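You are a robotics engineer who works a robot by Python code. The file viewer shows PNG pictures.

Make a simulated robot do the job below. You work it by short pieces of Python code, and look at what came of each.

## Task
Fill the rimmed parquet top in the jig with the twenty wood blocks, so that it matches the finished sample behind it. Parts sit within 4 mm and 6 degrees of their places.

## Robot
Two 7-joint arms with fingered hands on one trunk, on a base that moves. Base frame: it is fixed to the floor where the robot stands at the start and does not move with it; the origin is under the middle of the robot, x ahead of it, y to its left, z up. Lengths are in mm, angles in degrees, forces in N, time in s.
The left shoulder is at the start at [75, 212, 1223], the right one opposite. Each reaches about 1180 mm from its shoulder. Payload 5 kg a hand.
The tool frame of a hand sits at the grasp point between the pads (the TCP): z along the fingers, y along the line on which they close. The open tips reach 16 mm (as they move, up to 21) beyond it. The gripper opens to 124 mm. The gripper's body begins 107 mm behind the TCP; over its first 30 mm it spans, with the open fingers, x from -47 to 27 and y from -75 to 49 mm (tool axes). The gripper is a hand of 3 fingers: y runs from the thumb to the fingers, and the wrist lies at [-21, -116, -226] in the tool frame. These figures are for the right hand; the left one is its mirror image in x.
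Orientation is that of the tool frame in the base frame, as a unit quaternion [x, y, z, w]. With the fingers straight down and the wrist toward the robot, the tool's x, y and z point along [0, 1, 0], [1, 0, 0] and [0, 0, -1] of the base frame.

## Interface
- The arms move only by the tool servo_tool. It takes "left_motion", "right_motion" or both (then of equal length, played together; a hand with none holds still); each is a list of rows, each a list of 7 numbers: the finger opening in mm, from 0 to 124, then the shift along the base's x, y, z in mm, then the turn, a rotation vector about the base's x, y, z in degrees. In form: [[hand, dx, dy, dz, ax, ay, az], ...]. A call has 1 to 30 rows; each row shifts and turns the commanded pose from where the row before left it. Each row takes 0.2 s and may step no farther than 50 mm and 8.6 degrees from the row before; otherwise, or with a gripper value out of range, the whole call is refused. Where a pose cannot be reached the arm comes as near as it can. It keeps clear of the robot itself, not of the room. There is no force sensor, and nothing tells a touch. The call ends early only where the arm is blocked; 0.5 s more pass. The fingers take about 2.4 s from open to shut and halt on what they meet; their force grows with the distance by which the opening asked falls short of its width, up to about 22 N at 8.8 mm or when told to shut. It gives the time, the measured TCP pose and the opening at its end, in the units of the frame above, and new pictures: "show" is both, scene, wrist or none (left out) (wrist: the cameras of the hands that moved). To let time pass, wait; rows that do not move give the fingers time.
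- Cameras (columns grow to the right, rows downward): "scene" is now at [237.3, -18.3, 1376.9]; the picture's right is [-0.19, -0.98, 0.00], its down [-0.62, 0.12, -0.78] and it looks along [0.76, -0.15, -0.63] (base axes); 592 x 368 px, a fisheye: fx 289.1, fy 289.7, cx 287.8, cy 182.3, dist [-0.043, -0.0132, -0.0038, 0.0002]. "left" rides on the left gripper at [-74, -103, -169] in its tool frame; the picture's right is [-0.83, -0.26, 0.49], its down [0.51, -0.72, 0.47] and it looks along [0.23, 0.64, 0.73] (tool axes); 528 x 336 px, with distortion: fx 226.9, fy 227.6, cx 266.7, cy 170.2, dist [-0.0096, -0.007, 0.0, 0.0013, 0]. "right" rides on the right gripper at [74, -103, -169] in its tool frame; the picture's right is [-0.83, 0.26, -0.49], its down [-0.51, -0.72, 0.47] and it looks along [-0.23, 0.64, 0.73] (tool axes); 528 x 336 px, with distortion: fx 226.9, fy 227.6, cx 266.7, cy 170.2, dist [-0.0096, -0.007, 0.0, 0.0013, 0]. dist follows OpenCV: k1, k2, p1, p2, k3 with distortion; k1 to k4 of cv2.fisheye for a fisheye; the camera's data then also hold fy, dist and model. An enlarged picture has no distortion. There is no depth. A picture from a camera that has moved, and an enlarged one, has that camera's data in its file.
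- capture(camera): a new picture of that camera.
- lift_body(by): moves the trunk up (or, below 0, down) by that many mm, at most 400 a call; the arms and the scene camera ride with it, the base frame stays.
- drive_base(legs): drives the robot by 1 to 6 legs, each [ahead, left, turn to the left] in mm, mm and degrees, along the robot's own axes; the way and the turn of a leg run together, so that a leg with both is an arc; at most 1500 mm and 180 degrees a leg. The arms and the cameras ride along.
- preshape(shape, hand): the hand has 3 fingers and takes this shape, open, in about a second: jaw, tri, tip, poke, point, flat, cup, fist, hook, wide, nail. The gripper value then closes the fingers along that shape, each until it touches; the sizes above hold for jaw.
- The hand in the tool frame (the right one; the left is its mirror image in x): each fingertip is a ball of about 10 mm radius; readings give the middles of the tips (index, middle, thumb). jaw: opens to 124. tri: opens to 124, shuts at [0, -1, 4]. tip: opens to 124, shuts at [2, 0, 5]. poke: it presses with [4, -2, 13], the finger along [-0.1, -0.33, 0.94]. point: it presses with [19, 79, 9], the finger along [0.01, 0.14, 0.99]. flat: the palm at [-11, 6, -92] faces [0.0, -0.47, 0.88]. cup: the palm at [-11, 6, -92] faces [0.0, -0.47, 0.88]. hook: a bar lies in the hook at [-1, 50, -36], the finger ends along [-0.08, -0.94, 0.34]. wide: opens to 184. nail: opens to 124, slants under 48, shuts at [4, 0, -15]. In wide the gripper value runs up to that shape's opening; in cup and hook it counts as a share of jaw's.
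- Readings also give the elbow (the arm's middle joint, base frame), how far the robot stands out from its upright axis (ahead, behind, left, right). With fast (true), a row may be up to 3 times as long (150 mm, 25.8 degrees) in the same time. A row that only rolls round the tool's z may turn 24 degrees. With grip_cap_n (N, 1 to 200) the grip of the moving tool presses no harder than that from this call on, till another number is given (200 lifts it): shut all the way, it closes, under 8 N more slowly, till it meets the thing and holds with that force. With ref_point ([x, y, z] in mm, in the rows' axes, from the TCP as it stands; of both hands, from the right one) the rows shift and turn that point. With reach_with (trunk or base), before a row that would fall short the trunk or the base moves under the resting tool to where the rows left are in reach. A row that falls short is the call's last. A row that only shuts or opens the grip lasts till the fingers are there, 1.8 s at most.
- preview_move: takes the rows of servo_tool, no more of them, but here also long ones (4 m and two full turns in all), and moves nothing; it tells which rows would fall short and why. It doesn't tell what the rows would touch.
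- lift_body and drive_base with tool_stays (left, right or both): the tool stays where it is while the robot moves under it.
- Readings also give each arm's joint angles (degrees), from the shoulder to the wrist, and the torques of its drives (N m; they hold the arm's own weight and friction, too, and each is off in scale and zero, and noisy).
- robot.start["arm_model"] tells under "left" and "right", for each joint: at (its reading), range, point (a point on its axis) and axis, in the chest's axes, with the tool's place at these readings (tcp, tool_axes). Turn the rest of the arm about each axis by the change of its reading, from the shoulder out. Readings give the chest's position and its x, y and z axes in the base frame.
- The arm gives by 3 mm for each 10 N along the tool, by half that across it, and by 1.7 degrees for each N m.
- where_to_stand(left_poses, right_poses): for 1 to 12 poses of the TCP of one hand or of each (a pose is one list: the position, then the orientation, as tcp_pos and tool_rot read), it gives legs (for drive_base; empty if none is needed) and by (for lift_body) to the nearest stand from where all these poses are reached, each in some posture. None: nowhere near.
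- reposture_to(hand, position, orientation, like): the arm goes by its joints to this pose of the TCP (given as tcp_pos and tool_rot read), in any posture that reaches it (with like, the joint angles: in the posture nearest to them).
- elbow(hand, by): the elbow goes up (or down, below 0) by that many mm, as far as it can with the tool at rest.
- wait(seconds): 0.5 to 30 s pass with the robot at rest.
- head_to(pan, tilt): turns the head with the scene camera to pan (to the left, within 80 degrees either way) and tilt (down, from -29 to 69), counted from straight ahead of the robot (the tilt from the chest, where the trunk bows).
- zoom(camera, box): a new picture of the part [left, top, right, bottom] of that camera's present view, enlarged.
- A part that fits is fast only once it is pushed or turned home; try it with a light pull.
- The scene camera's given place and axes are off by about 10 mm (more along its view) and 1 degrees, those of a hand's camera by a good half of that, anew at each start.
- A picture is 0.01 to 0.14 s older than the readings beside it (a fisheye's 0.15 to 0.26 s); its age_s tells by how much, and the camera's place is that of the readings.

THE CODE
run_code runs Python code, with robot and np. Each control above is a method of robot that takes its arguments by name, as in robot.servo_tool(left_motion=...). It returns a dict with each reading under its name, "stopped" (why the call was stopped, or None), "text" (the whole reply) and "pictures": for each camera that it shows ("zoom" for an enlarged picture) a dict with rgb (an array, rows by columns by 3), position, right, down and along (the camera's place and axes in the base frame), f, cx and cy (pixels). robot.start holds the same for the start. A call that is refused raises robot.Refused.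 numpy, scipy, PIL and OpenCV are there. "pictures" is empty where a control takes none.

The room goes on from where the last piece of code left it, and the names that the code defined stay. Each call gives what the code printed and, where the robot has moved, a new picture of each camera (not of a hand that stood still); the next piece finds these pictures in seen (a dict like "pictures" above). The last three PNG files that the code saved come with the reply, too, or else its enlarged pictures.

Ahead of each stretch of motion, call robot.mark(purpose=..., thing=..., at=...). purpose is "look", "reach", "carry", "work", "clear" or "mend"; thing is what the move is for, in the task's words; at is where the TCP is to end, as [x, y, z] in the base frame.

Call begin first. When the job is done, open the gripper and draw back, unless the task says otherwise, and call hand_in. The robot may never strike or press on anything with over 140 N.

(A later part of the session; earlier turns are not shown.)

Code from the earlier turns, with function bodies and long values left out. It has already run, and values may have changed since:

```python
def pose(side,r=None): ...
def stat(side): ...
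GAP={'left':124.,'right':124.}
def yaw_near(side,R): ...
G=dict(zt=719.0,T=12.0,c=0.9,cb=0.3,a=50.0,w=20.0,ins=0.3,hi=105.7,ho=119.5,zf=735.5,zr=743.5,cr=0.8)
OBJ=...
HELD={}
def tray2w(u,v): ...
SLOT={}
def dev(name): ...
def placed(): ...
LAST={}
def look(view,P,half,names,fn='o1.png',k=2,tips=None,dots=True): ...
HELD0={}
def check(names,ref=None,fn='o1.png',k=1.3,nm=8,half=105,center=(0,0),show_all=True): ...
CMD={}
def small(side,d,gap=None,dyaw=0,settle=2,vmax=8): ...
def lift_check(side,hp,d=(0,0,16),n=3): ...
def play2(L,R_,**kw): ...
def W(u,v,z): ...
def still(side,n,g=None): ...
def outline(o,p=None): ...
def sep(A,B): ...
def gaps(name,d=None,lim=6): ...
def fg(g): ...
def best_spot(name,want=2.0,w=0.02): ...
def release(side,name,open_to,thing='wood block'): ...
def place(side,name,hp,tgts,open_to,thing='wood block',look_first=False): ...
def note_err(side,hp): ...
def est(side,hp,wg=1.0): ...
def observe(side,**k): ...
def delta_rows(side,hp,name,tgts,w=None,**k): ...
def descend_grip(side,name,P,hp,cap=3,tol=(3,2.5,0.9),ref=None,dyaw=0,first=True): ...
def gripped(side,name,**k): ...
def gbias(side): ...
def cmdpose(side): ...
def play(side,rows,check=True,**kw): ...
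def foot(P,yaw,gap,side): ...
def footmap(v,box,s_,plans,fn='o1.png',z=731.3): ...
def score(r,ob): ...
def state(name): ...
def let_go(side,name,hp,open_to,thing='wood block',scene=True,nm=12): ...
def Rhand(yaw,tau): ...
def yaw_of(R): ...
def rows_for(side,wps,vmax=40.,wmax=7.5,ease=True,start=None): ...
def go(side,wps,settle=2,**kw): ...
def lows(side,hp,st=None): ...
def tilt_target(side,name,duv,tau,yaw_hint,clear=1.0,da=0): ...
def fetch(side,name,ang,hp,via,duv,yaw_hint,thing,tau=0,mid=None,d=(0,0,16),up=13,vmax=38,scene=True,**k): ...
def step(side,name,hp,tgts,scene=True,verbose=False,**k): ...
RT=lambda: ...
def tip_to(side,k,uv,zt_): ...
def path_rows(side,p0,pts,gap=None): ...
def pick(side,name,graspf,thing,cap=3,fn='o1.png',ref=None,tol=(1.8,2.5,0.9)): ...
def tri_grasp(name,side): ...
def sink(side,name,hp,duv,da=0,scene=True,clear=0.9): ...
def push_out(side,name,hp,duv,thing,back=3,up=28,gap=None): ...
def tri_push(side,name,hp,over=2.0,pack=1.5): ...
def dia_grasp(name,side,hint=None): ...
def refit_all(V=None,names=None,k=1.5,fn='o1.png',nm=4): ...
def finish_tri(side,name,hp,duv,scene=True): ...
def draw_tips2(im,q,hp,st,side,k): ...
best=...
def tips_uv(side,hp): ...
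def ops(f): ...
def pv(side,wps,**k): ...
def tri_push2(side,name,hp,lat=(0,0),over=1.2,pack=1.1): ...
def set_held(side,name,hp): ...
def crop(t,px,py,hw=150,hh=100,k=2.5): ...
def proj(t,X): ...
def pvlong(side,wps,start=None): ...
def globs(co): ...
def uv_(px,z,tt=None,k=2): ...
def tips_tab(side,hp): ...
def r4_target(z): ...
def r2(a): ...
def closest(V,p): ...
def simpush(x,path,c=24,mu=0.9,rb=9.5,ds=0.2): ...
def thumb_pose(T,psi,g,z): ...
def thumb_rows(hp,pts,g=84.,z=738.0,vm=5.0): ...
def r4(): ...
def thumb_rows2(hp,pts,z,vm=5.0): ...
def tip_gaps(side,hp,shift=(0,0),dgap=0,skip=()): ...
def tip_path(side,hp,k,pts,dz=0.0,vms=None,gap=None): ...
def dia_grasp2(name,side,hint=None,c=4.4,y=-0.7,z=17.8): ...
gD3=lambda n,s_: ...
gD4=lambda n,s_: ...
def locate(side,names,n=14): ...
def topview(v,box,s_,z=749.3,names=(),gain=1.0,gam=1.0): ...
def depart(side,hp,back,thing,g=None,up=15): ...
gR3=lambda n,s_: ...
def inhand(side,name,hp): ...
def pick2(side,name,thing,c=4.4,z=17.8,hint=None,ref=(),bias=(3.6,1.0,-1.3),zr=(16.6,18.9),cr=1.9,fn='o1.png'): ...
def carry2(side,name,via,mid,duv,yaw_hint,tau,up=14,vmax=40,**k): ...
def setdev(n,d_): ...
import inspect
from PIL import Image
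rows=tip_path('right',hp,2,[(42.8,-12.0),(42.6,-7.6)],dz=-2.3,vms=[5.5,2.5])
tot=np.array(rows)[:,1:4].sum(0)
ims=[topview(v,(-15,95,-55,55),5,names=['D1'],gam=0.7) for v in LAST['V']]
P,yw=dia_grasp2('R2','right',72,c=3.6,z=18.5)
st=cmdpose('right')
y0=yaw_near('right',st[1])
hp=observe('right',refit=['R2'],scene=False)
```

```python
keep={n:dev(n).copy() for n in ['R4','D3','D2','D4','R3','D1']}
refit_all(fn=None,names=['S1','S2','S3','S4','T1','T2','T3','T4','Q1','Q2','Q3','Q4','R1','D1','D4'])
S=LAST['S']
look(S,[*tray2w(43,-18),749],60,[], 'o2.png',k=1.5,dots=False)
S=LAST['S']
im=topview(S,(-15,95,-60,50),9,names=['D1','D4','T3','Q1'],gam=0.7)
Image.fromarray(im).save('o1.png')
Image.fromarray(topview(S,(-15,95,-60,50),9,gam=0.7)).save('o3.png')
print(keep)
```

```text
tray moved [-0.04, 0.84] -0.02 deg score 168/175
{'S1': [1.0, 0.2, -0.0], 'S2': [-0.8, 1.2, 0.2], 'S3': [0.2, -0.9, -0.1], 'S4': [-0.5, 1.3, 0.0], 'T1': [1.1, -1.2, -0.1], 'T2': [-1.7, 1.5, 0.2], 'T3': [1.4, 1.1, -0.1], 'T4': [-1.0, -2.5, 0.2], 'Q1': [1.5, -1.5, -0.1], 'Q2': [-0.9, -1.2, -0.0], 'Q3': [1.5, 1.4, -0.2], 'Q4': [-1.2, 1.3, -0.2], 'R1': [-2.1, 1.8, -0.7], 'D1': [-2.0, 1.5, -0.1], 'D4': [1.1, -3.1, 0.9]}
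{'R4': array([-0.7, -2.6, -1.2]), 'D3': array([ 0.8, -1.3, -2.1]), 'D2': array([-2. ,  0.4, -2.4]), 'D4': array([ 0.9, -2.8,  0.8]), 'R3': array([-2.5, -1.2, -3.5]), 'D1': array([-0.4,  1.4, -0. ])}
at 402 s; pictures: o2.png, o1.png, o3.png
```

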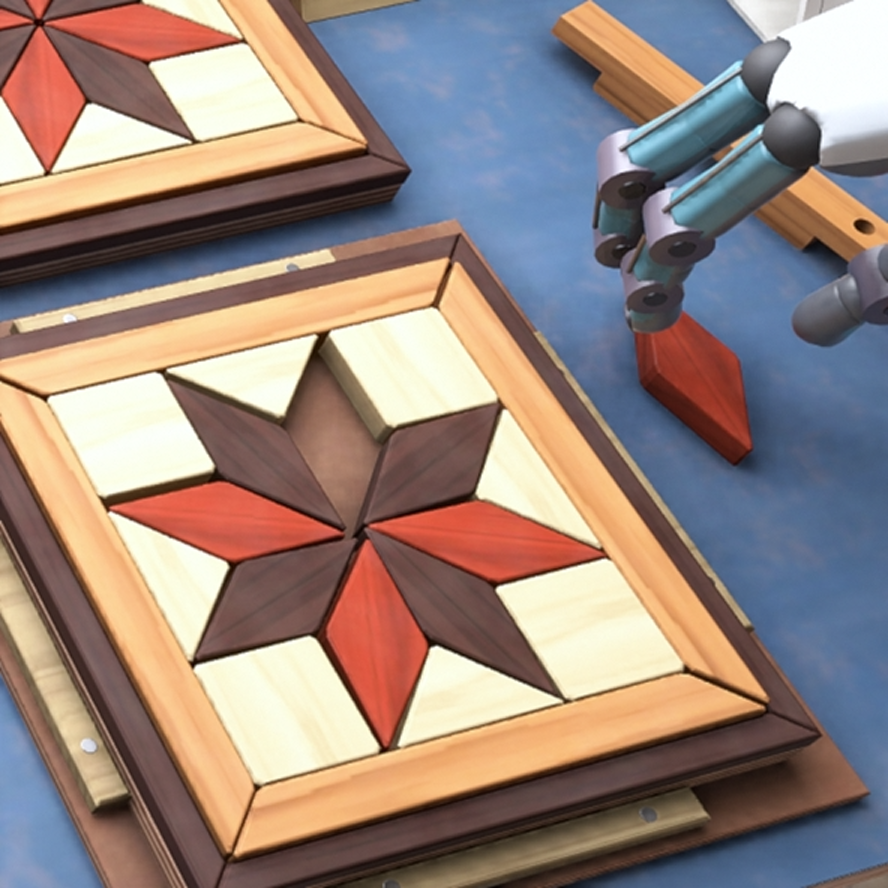

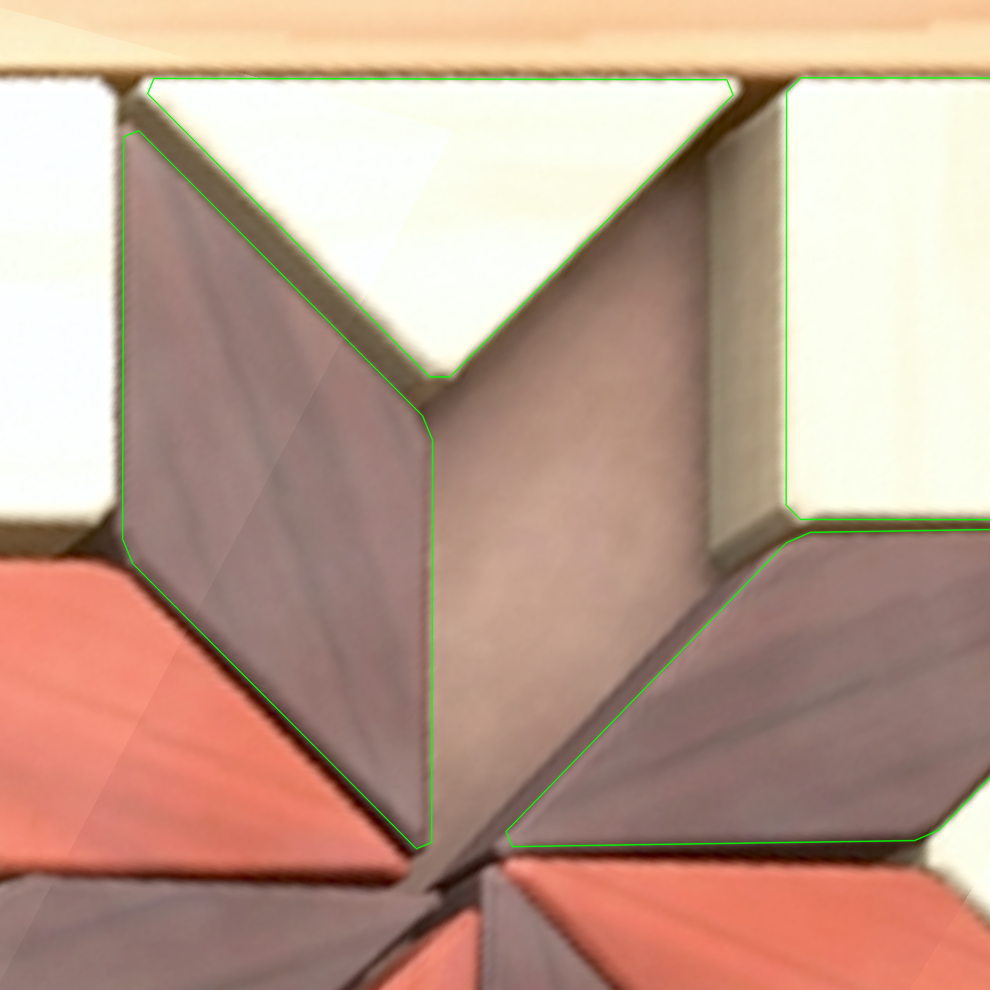

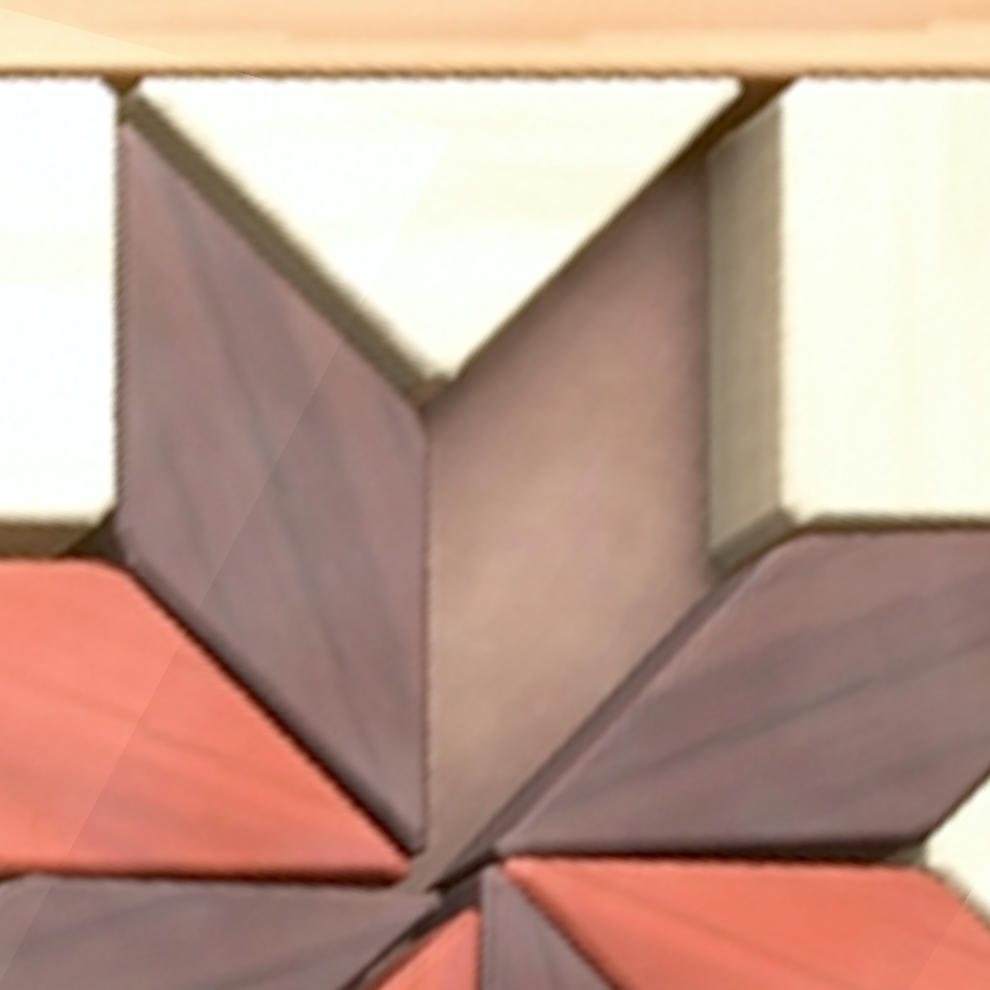

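```python
setdev('D4',np.array([1.0,-2.8,0.8]))
hp=pick2('right','R2','red diamond block',c=3.6,hint=72,z=18.5,bias=(2.2,1.5,-0.6),zr=(17.8,19.2))
SLOT['R2']=-22.5
best=max((min(v for k,v in gaps('R2',np.array([a,b,c_])).items()),a,b,c_) for a in np.arange(-1,1.6,0.25) for b in np.arange(-1,1.1,0.25) for c_ in (0.,0.4))
print(best, fg(gaps('R2',np.array(best[1:]))))
```

```text
located 43 ex [ 0.   0.  -0.   0.1  0.3 -1. ] [ 723.7 -630.1  767.7] yaw 72.0
   moved [  2.3  -2.5 -28.6] asked [  0.2  -1.3 -30.3] off cmd [3.6 0.9 2.2]
 located 42 ex [ 0.  -0.  -0.   1.3  0.  -0.9] [ 727.3 -632.9  739.3] yaw 72.0
 in hand [ 6.7 -0.6 20. ] z 20.4 da 0.2
   moved [-3.2  0.9 -4.2] asked [-1.8  0.6 -1.9] off cmd [ 2.2  1.1 -0.1]
 located 38 ex [ 0.  -0.  -0.1  0.6  0.5 -0.4] [ 723.4 -631.5  735.6] yaw 72.1
 in hand [ 2.5 -0.7 16.2] z 16.4 da 0.1
   moved [1.1 1.4 0.7] asked [ 0.6 -0.2  2.1] off cmd [ 2.6  2.7 -1.5]
 located 38 ex [ 0.  -0.1 -0.1  1.3 -0.2  0.4] [ 725.5 -630.8  737.2] yaw 72.1
 in hand [ 4.3 -2.  17.9] z 17.6 da 0.1
Traceback (most recent call last):
  File "code243", line 2, in <module>
    hp=pick2('right','R2','red diamond block',c=3.6,hint=72,z=18.5,bias=(2.2,1.5,-0.6),zr=(17.8,19.2))
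  File "code201", line 11, in pick2
    if it==2 or np.abs(t_[:2]).max()>11: raise RuntimeError('not settled')
                                         ^^^^^^^^^^^^^^^^^^^^^^^^^^^^^^^^^
RuntimeError: not settled
at 405 s; pictures: scene, right, 2753_zoom.png, 2757_zoom.png, 2761_zoom.png
```

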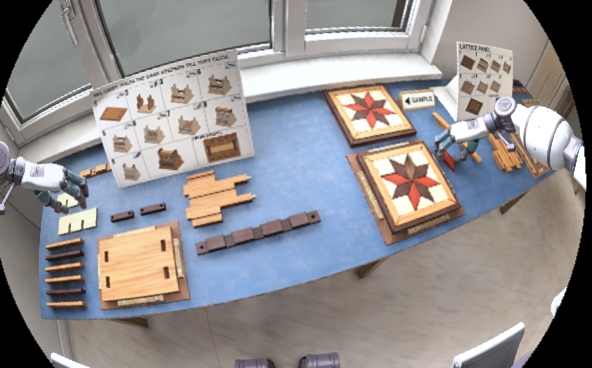

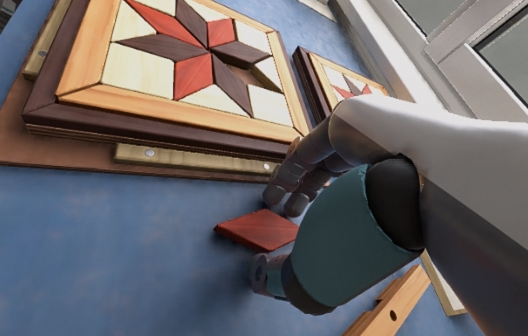

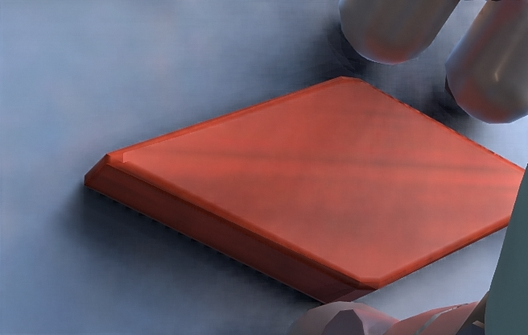

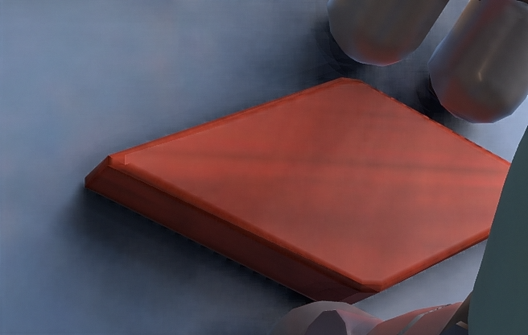

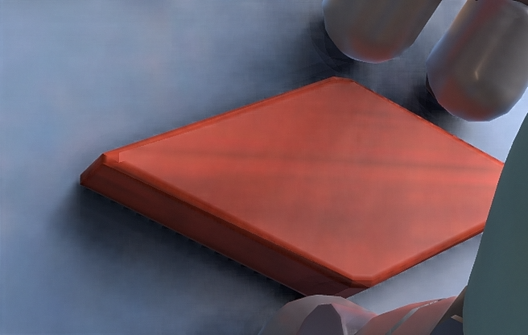

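```python
play('right',[[40.,0,0,0.9,0,0,0]]+still('right',2,0.),grip_cap_n=3); stat('right')
hp=gripped('right','R2',spread=(1.5,1.5,2.5,0,0,0),fn='o1.png',nm=12,ref=[])
SLOT['R2']=-22.5
best=max((min(v for k,v in gaps('R2',np.array([a,b,c_])).items()),a,b,c_) for a in np.arange(-1,1.6,0.25) for b in np.arange(-1,1.1,0.25) for c_ in (0.,0.4))
print(best, fg(gaps('R2',np.array(best[1:]))))
print(lows('right',hp), hp[0][2]-G['zt'], G['zf']-G['zt'])
```

```text
moved [-1.1 -0.7  1.8] asked [0.  0.  0.9] off cmd [ 1.5  2.  -0.6]
right p [ 722.7 -631.3  738.4] yaw 72.17 z [-0.006, 0.003, -1.0] gap 31.6 jaw tips [[8.9, 23.2, 5.0], [-16.3, 23.3, 3.7], [0.0, -27.5, 2.6]] q [106.8, 73.1, -108.1, 76.9, 137.1, -54.7, -92.6] elb [322.0, -738.4, 1180.1] t 407.0
   R2 score 26.8/32 [720.53, -631.78, 5.4] sd [0.16, 0.1, 0.25]
   R2 score 19.1/27 [722.28, -630.99, 5.05] sd [0.23, 0.15, 0.32]
 view 316 [] 0 ex [0.0, 0.0, 0.0] hand [ 722.7 -631.3  738.4] in hand [ 1.8 -1.1 19.1] angle -66.8
(np.float64(2.3400746134748047), np.float64(0.25), np.float64(0.0), 0.0) {'S1': 4.1, 'T3': 2.5, 'D1': 2.4, 'D3': 5.5, 'D4': 2.3, 'Q1': 2.4}
[-15.8 -16. ] 19.059010355217424 17.81823523319872
at 407 s; pictures: scene, right, o1.png
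```

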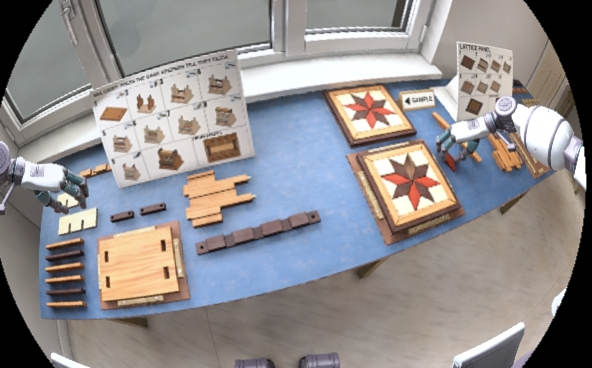

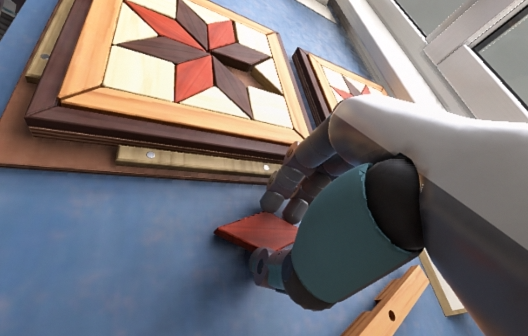

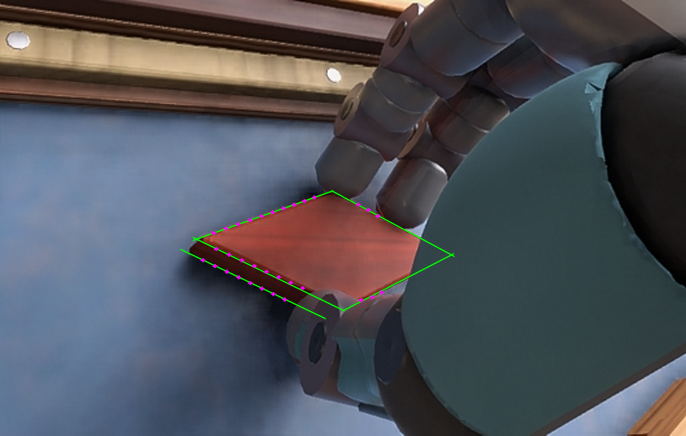

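```python
hp=fetch('right','R2',-22.5,hp,[(0,0,30,0),(-5,34,52,-3)],(0.25,0.0),56,'red diamond block',tau=0,up=9,nb=['T3','Q1','D1','D4'])
print(state('R2').round(2), fg(gaps('R2')))
look(LAST['V'][0],OBJ['R2']['p'][[0,1,3]]+[0,0,6],60,['R2'],'o1.png',k=1.5)
look(LAST['V'][1],OBJ['R2']['p'][[0,1,3]]+[0,0,6],60,['R2'],'o2.png',k=1.5)
```

```text
to [ 690.1 -462.3  767.4] 55.4 h 11.1
   moved [-0.3 -0.8 15.2] asked [ 0.  0. 16.] off cmd [ 1.2  1.2 -1.4]
 gap 31.6 -> 26.1
Traceback (most recent call last):
  File "code245", line 1, in <module>
    hp=fetch('right','R2',-22.5,hp,[(0,0,30,0),(-5,34,52,-3)],(0.25,0.0),56,'red diamond block',tau=0,up=9,nb=['T3','Q1','D1','D4'])
  File "code69", line 5, in lift_check
    if g<g0-4.5: raise RuntimeError('lost it')
                 ^^^^^^^^^^^^^^^^^^^^^^^^^^^^^
RuntimeError: lost it
at 408 s; pictures: scene, right
```

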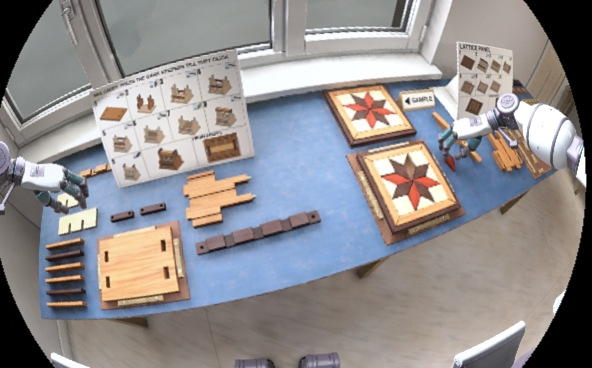

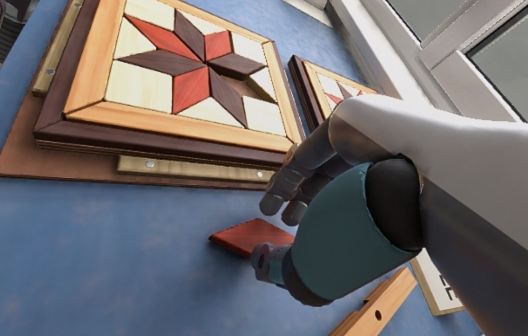

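```python
stat('right'); print(HELD, OBJ['R2'], SLOT.get('R2'), 'R2' in placed())
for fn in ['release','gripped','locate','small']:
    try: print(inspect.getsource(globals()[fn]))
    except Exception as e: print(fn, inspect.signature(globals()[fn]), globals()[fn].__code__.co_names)
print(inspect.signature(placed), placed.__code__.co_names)
```

```text
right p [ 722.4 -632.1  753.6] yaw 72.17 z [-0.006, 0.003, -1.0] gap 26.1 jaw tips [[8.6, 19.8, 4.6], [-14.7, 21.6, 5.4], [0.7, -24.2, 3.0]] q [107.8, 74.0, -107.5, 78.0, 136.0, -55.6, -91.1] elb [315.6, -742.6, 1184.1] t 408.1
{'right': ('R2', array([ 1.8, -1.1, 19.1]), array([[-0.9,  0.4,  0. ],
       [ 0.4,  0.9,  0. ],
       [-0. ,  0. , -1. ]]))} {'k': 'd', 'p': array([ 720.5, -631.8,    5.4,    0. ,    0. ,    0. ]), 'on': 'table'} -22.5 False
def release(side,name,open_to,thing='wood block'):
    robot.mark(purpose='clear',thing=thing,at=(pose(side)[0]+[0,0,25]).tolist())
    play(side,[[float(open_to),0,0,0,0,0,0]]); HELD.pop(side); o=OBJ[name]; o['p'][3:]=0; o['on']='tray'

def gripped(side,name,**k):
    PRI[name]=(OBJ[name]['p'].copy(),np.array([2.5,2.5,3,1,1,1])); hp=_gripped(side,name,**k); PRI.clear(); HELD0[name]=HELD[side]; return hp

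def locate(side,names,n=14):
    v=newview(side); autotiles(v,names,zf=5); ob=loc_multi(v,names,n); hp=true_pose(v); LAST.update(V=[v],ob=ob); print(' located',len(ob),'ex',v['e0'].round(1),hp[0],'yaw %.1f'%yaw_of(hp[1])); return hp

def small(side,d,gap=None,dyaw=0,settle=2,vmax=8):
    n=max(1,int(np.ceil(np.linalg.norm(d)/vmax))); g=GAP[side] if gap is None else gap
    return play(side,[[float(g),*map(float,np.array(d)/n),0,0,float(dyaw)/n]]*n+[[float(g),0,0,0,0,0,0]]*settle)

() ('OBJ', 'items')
at 408 s; pictures: none, as the robot has not moved
```

```python
HELD.pop('right'); SLOT.pop('R2')
hp=observe('right',refit=['R2'],scene=True)
print(OBJ['R2']['p'], inhand('right','R2',hp), GAP)
look(LAST['V'][0],[*OBJ['R2']['p'][:2],725],60,['R2'],'o1.png',k=1.3)
look(LAST['V'][1],[*OBJ['R2']['p'][:2],725],60,['R2'],'o2.png',k=1.3)
```

```text
view 317 right ex [0.0, 0.2, -0.1, -0.2, 0.4, 0.0] ref 80/93 {'R2': '27/32'}
 view 318 scene ex [-0.0, 0.0, -0.0, 0.1, 0.8, 0.8] ref 126/132 {'R2': '36/39'}
 hand [ 721.8 -631.7  753.4] yaw 72.07 tilt [-0.009, 0.004] true-cmd [ 0.6  1.6 -1.6]
  nb {}
  R2 [720.1, -634.4, 5.1] sd [0.23, 0.16, 0.22]  
[ 720.1 -634.4    5.1    0.     0.     0. ] (array([ 0.4, -3.1, 34. ]), np.float64(0.5615186424367522)) {'left': 41.0, 'right': 0.0}
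at 409 s; pictures: o1.png, o2.png
```

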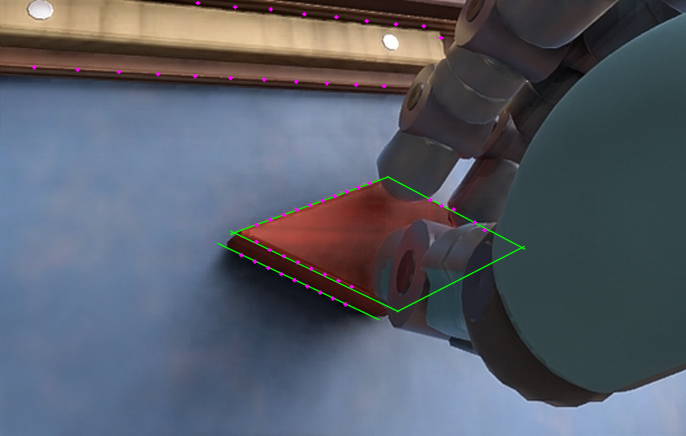

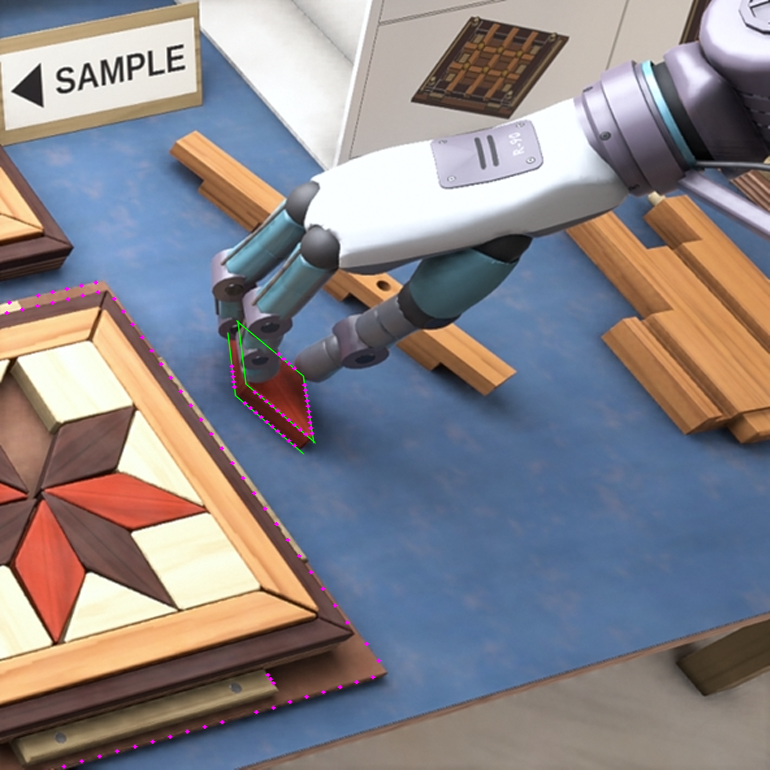

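```python
P,yw=dia_grasp2('R2','right',72,c=4.2,z=17.9)
robot.mark(purpose='mend',thing='red diamond block',at=P.tolist())
d=P-np.array([3.2,0.9,1.6])-CMD['right']; dy=float((yw-yaw_of(hp[1])+180)%360-180); print(P,d,dy)
rows=[[44.,float(d[0]/2),float(d[1]/2),-0.5,0,0,dy/2],[44.,float(d[0]/2),float(d[1]/2),-1.5,0,0,dy/2]]+[[44.,0,0,float((d[2]+2)/3),0,0,0]]*3+[[44.,0,0,0,0,0,0]]*2
play('right',rows); stat('right')
hp=locate('right',['R2']); t_,da=inhand('right','R2',hp); print(t_,da,pose('right')[0][2]-G['zt'])
```

```text
[ 724.3 -635.   737.2] [ -0.   -2.6 -19.4] 0.561518642436738
   moved [  0.3  -3.5 -18.3] asked [ -0.   -2.6 -19.4] off cmd [ 1.6  0.3 -0.3]
right p [ 722.7 -635.6  735.3] yaw 72.62 z [-0.004, 0.003, -1.0] gap 42.5 jaw tips [[8.7, 31.1, 5.1], [-16.2, 32.9, 5.3], [0.7, -33.0, 3.6]] q [105.5, 72.9, -106.8, 76.1, 137.1, -55.3, -93.4] elb [322.4, -735.9, 1172.6] t 410.3
 located 40 ex [-0.  -0.  -0.   0.7 -0.3 -0.9] [ 723.5 -636.   734.4] yaw 72.6
[ 3.6  0.5 15.1] 0.06089314966523318 15.959010355217401
at 410 s; pictures: scene, right, 2788_zoom.png
```

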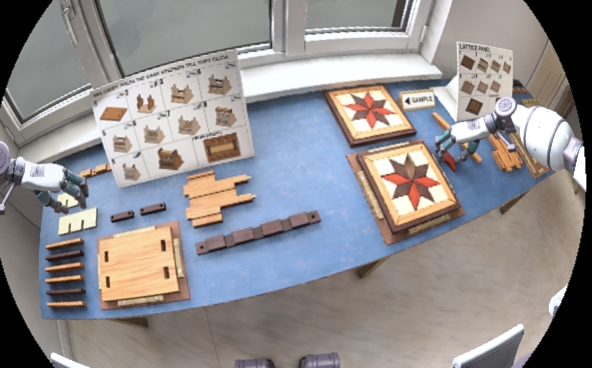

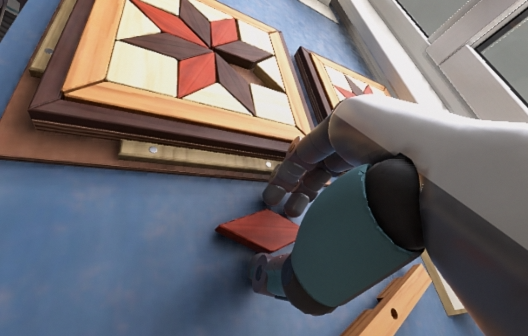

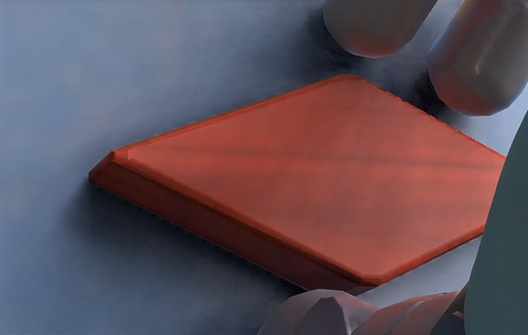

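```python
small('right',np.array([0.6,0.4,2.7])); stat('right')
hp=locate('right',['R2']); t_,da=inhand('right','R2',hp); zz=0.5*(t_[2]+pose('right')[0][2]-G['zt']); print(t_,da,pose('right')[0][2]-G['zt'],zz)
if 17.1<zz<18.4 and 2.8<t_[0]<6:
    play('right',still('right',2,0.),grip_cap_n=3); stat('right')
    hp=gripped('right','R2',spread=(1.5,1.5,2.5,0,0,0),fn='o1.png',nm=12,ref=[])
    print(lows('right',hp)+G['zf']-G['zt'])
```

```text
moved [0.1 0.7 1.7] asked [0.6 0.4 2.7] off cmd [ 1.1  0.6 -1.3]
right p [ 722.8 -634.9  737. ] yaw 72.62 z [-0.004, 0.003, -1.0] gap 43.4 jaw tips [[8.3, 32.1, 4.5], [-16.2, 32.9, 5.3], [0.7, -33.0, 3.6]] q [105.6, 72.9, -106.7, 76.1, 137.0, -55.4, -93.2] elb [322.4, -735.9, 1172.6] t 411.1
 located 40 ex [ 0.   0.   0.   0.2  0.3 -0.6] [ 723.  -634.5  736.4] yaw 72.6
[ 2.7 -0.7 17.1] 0.0017361478106181494 17.659010355217447 17.381984995812672
at 411 s; pictures: scene, 2793_zoom.png
```

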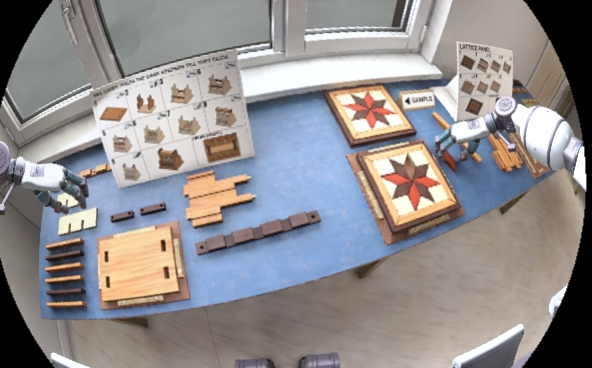

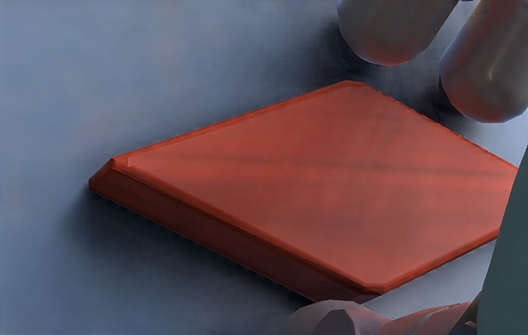

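```python
play('right',[[40.,1.4,-0.45,0.2,0,0,0]]+still('right',2,0.),grip_cap_n=3); stat('right')
hp=gripped('right','R2',spread=(1.5,1.5,2.5,0,0,0),fn='o1.png',nm=12,ref=[])
print(lows('right',hp)+G['zf']-G['zt'])
```

```text
moved [1.8 0.5 1.2] asked [ 1.4 -0.5  0.2] off cmd [ 1.5  1.5 -0.3]
right p [ 724.6 -634.4  738.2] yaw 72.62 z [-0.004, 0.003, -1.0] gap 31.0 jaw tips [[8.8, 23.2, 5.1], [-15.8, 24.4, 5.3], [0.3, -28.3, 3.0]] q [105.6, 72.7, -106.7, 75.9, 137.0, -55.6, -93.2] elb [323.6, -732.8, 1172.9] t 412.6
   R2 score 27.2/34 [720.76, -633.7, 5.9] sd [0.16, 0.1, 0.26]
   R2 score 12.7/26 [717.44, -635.49, 5.9] sd [0.24, 0.18, 0.35]
 view 321 [] 0 ex [0.0, 0.0, 0.0] hand [ 724.6 -634.4  738.2] in hand [ 3.8 -0.5 18.9] angle -66.7
[1.8 1.6]
at 413 s; pictures: scene, right, o1.png
```

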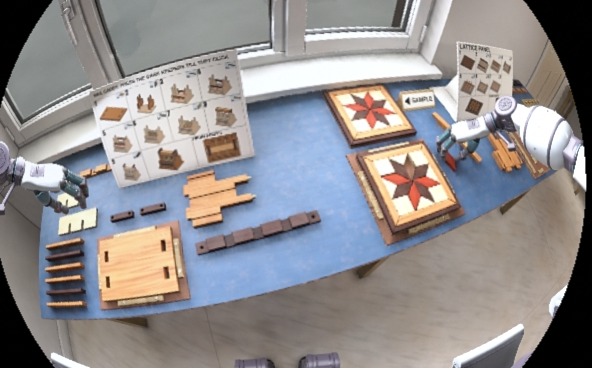

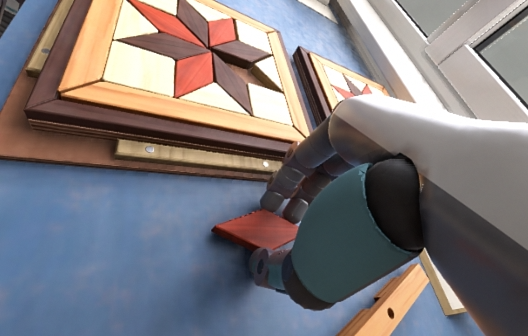

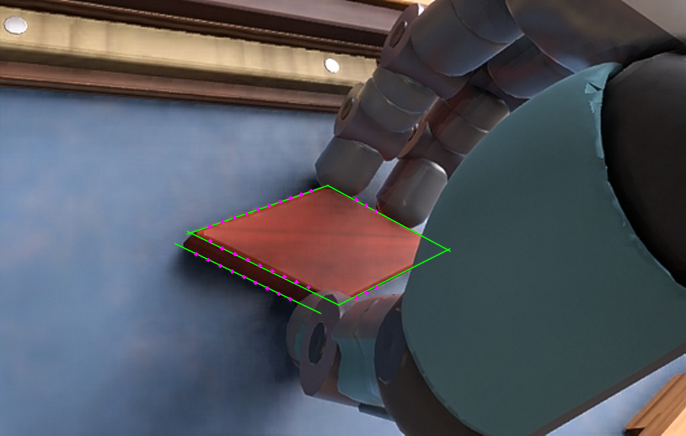

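```python
n_,t_,R_=HELD['right']; HELD['right']=(n_,np.array([3.8,-0.9,18.4]),R_); HELD0['R2']=HELD['right']
hp=fetch('right','R2',-22.5,hp,[(0,0,30,0),(-5,34,52,-3)],(0.25,0.0),56,'red diamond block',tau=0,up=8,nb=['T3','Q1','D1','D4'])
print(state('R2').round(2), fg(gaps('R2')))
look(LAST['V'][0],OBJ['R2']['p'][[0,1,3]]+[0,0,6],60,['R2'],'o1.png',k=1.5)
look(LAST['V'][1],OBJ['R2']['p'][[0,1,3]]+[0,0,6],60,['R2'],'o2.png',k=1.5)
```

```text
to [ 691.7 -463.6  767.4] 55.4 h 11.8
   moved [ 0.2 -0.9 14.9] asked [ 0.  0. 16.] off cmd [ 1.7  0.6 -1.4]
 gap 31.0 -> 30.0
   moved [-33.9 173.   20.8] asked [-33.8 171.6  21. ] off cmd [ 1.6  2.  -1.6]
right p [ 690.9 -462.3  773.9] yaw 55.67 z [-0.003, 0.005, -1.0] gap 29.9 jaw tips [[8.8, 23.2, 5.1], [-16.2, 24.4, 4.9], [0.3, -28.3, 3.0]] q [113.4, 77.2, -112.9, 106.6, 107.8, -32.3, -42.9] elb [291.6, -749.2, 1200.0] t 415.7
 view 322 right ex [-0.0, -0.0, -0.1, 1.2, 0.0, -0.6] ref 32/34 {'R2': '29/35', 'T3': '1/1', 'Q1': '5/6', 'D1': '14/24', 'D4': '23/27'}
 view 323 scene ex [-0.0, 0.0, 0.0, -0.2, 0.6, 0.3] ref 102/107 {'R2': '35/41', 'T3': '18/18', 'Q1': '15/15', 'D1': '22/32', 'D4': '11/13'}
 hand [ 692.2 -462.5  773.3] yaw 55.59 tilt [-0.003, 0.005] true-cmd [ 2.8  1.8 -2.3]
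  nb {'T3': [1.5, 1.1, 0.2], 'Q1': [1.6, -1.2, -0.1], 'D1': [-1.8, 2.2, 0.4], 'D4': [1.1, -2.7, 1.6]}
  R2 [686.8, -460.8, -11.2, 755.1, -1.7, -1.0] sd [0.21, 0.19, 0.17, 0.19, 0.66, 0.34] dev [-0.69, 1.59, 0.14] over floor 17.9
  in hand [ 5.2 -1.7 18.2] {'S1': 4.9, 'T3': 2.1, 'R1': 5.0, 'D1': 1.3, 'D3': 5.4, 'D4': 2.7, 'Q1': 3.7}
 lows [19.  18.9]
[-0.7  1.6  0.1 17.9] {'S1': 4.9, 'T3': 2.1, 'R1': 5.0, 'D1': 1.3, 'D3': 5.4, 'D4': 2.7, 'Q1': 3.7}
at 416 s; pictures: scene, right, o1.png, o2.png
```

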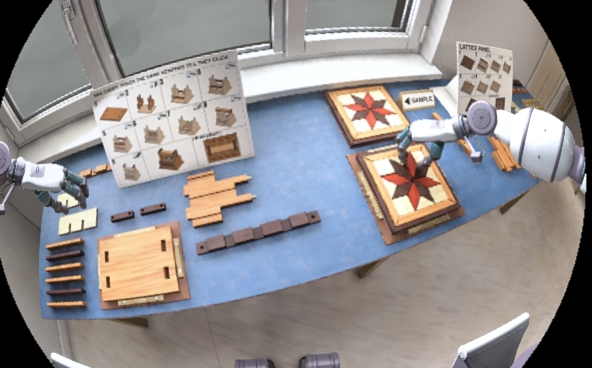

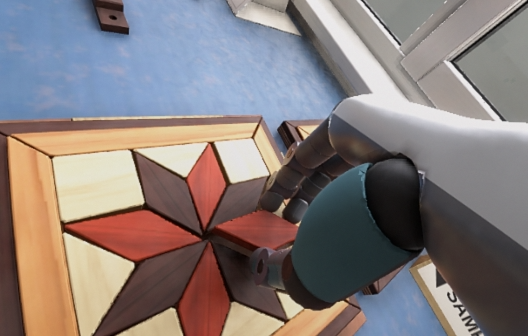

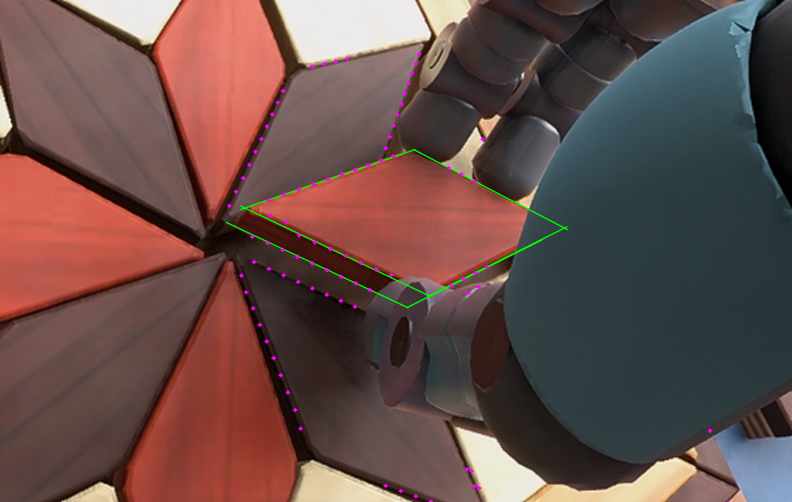

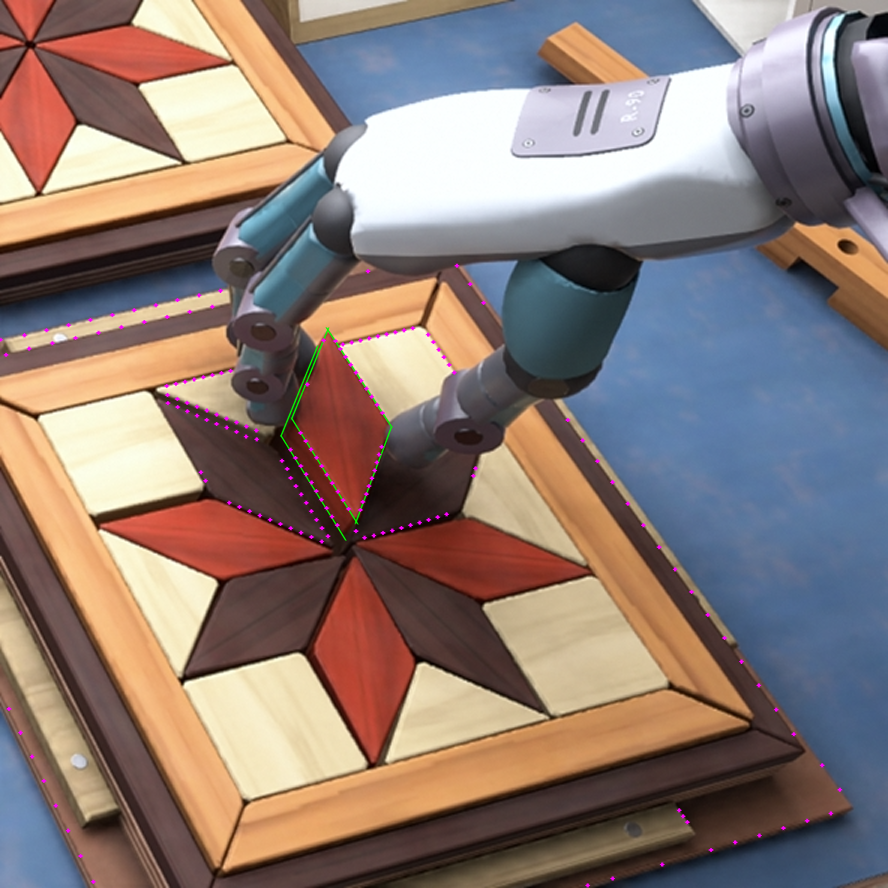

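```python
hp=step('right','R2',hp,[(0.0,0.4,0.2,14.0)],nb=['T3','Q1','D1','D4'])
print(fg(gaps('R2')), {n:dev(n).round(1).tolist() for n in ['T3','Q1','D1','D4']}); stat('right')
look(LAST['V'][0],OBJ['R2']['p'][[0,1,3]]+[0,0,6],60,['R2'],'o1.png',k=1.5)
look(LAST['V'][1],OBJ['R2']['p'][[0,1,3]]+[0,0,6],60,['R2'],'o2.png',k=1.5)
```

```text
moved [ 1.8 -1.3 -4.1] asked [ 0.9 -1.  -3.9] off cmd [ 2.5  1.7 -1.8]
  in hand [ 5.6 -1.3 18.8] {'S1': 4.0, 'T3': 1.9, 'D1': 2.8, 'D3': 5.4, 'D4': 2.7, 'Q1': 2.5}
 -> [0.16, 0.69, 0.54, 14.01] tilt [-1.1, -1.0] TCPz 770.0 lows [15.7 15.6] true-cmd [ 3.   1.5 -1.6]
{'S1': 4.0, 'T3': 1.9, 'D1': 2.8, 'D3': 5.4, 'D4': 2.7, 'Q1': 2.5} {'T3': [1.5, 1.2, 0.1], 'Q1': [1.6, -1.0, -0.1], 'D1': [-1.3, 2.6, 0.7], 'D4': [1.0, -2.7, 1.7]}
right p [ 692.7 -463.6  769.8] yaw 55.67 z [-0.003, 0.005, -1.0] gap 29.9 jaw tips [[8.8, 23.2, 5.1], [-16.2, 24.4, 4.9], [0.3, -28.3, 3.0]] q [113.0, 77.0, -112.8, 106.2, 108.2, -32.1, -43.5] elb [292.7, -751.0, 1198.5] t 416.4
at 416 s; pictures: scene, right, o1.png, o2.png
```

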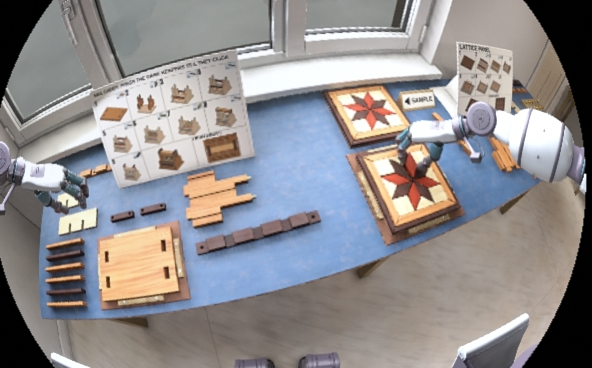

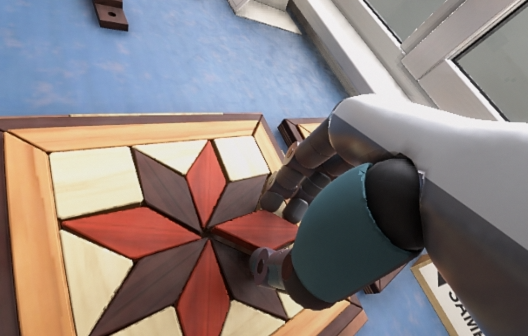

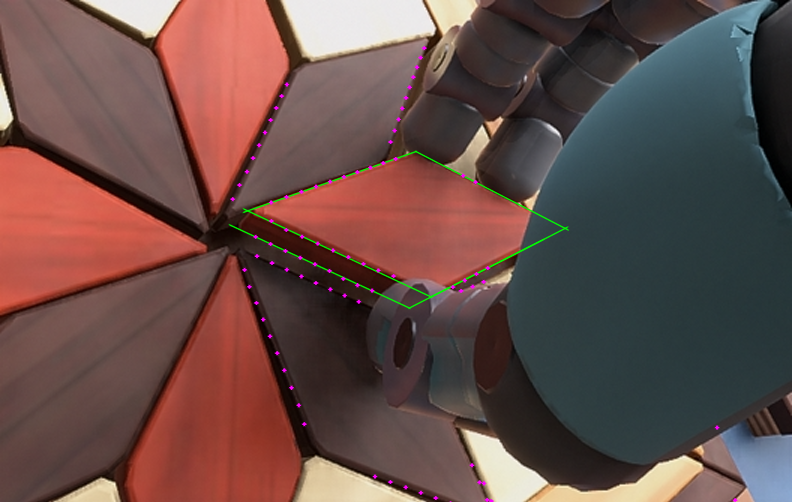

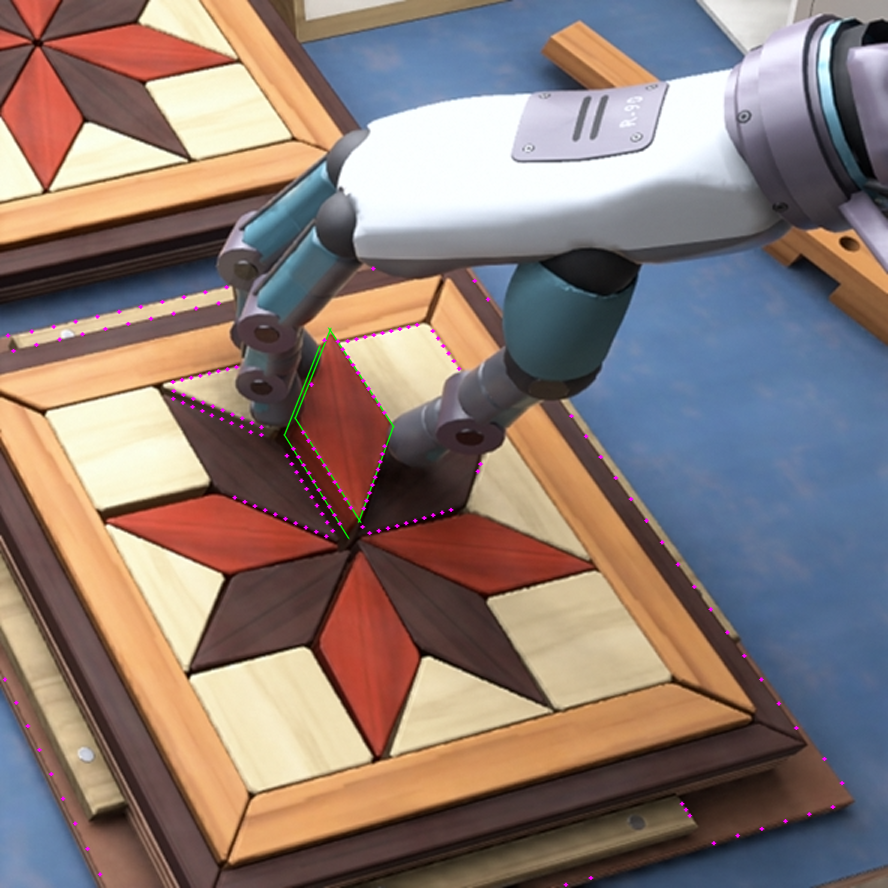

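```python
hp=step('right','R2',hp,[(-0.1,0.3,0.3,10.4)],nb=['T3','Q1','D1','D4'])
print(fg(gaps('R2')), {n:dev(n).round(1).tolist() for n in ['T3','Q1','D1','D4']}); stat('right')
look(LAST['V'][0],OBJ['R2']['p'][[0,1,3]]+[0,0,6],60,['R2'],'o1.png',k=1.5)
look(LAST['V'][1],OBJ['R2']['p'][[0,1,3]]+[0,0,6],60,['R2'],'o2.png',k=1.5)
```

```text
moved [-0.8  0.3 -2.2] asked [-0.2 -0.5 -3.6] off cmd [ 1.9  2.5 -0.4]
  in hand [ 4.1 -1.3 18.8] {'S1': 4.5, 'T3': 3.0, 'D1': 3.6, 'D3': 4.8, 'D4': 1.8, 'Q1': 1.7, 'R4': 5.4}
 -> [-0.26, -0.13, 0.4, 11.11] tilt [-1.1, -1.0] TCPz 767.0 lows [12.7 12.7] true-cmd [ 1.7  2.  -1. ]
{'S1': 4.5, 'T3': 3.0, 'D1': 3.6, 'D3': 4.8, 'D4': 1.8, 'Q1': 1.7, 'R4': 5.4} {'T3': [1.6, 1.3, 0.3], 'Q1': [1.6, -1.0, -0.1], 'D1': [-1.0, 2.8, 0.8], 'D4': [1.3, -3.0, 2.4]}
right p [ 691.9 -463.3  767.6] yaw 55.67 z [-0.002, 0.007, -1.0] gap 29.9 jaw tips [[8.8, 23.2, 5.1], [-16.2, 24.4, 4.9], [0.3, -28.3, 3.0]] q [112.6, 76.9, -112.7, 105.9, 108.5, -31.9, -43.9] elb [290.1, -749.3, 1197.2] t 417.1
at 417 s; pictures: scene, o1.png, o2.png
```

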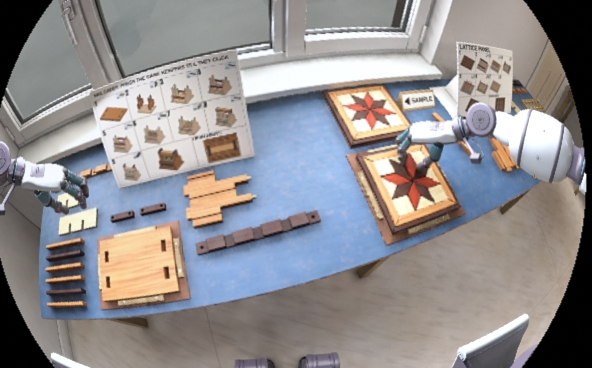

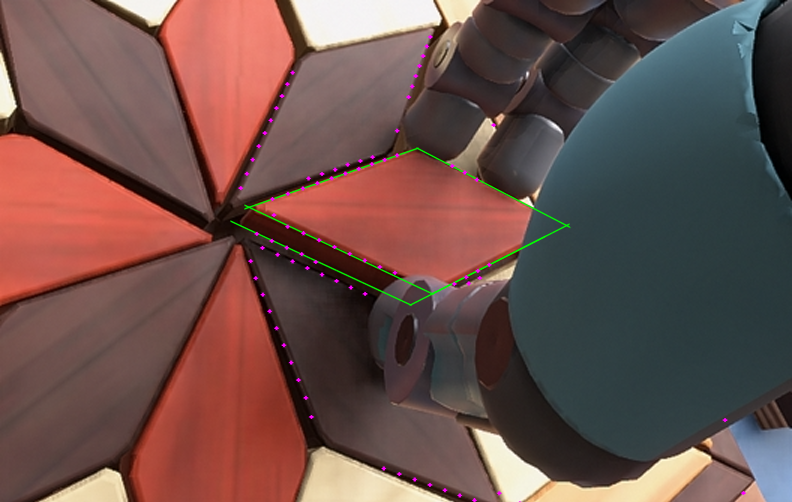

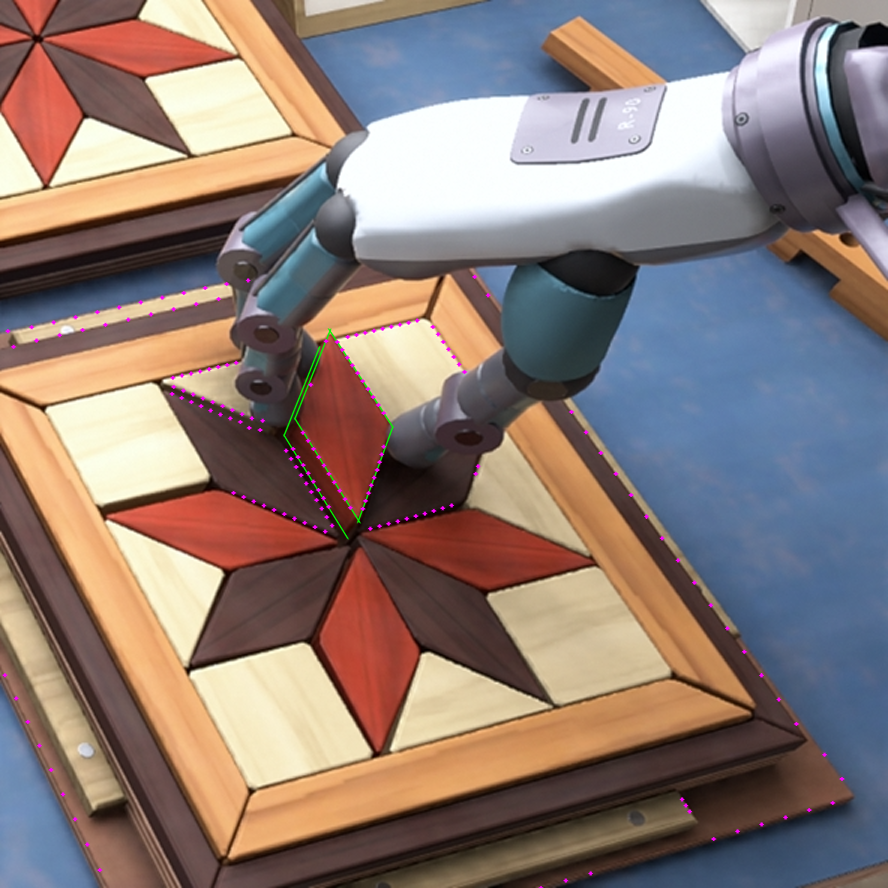

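```python
hp=let_go('right','R2',hp,42,'red diamond block')
print(tips_uv('right',hp).round(1))
ims=[topview(v,(-15,95,-55,55),5,names=['R2'],gam=0.7) for v in LAST['V']]
Image.fromarray(np.hstack(ims)).save('o1.png')
look(LAST['V'][0],[*OBJ['R2']['p'][:2],749],60,[],'o2.png',k=1.5,dots=False)
```

```text
landed [-0.7, -0.46, -2.34] shift in tool [0.1, -0.6] turn -2.7 (in-hand y was -1.3) {'S1': 6.0, 'T3': 3.6, 'R1': 5.8, 'D1': 1.9, 'D3': 6.0, 'D4': 0.7, 'Q1': 0.0} n 73
[[ 62.    8.   25.9]
 [ 78.8  -9.9  24.4]
 [ 23.8 -42.1  26. ]]
at 419 s; pictures: scene, right, o1.png, o2.png
```

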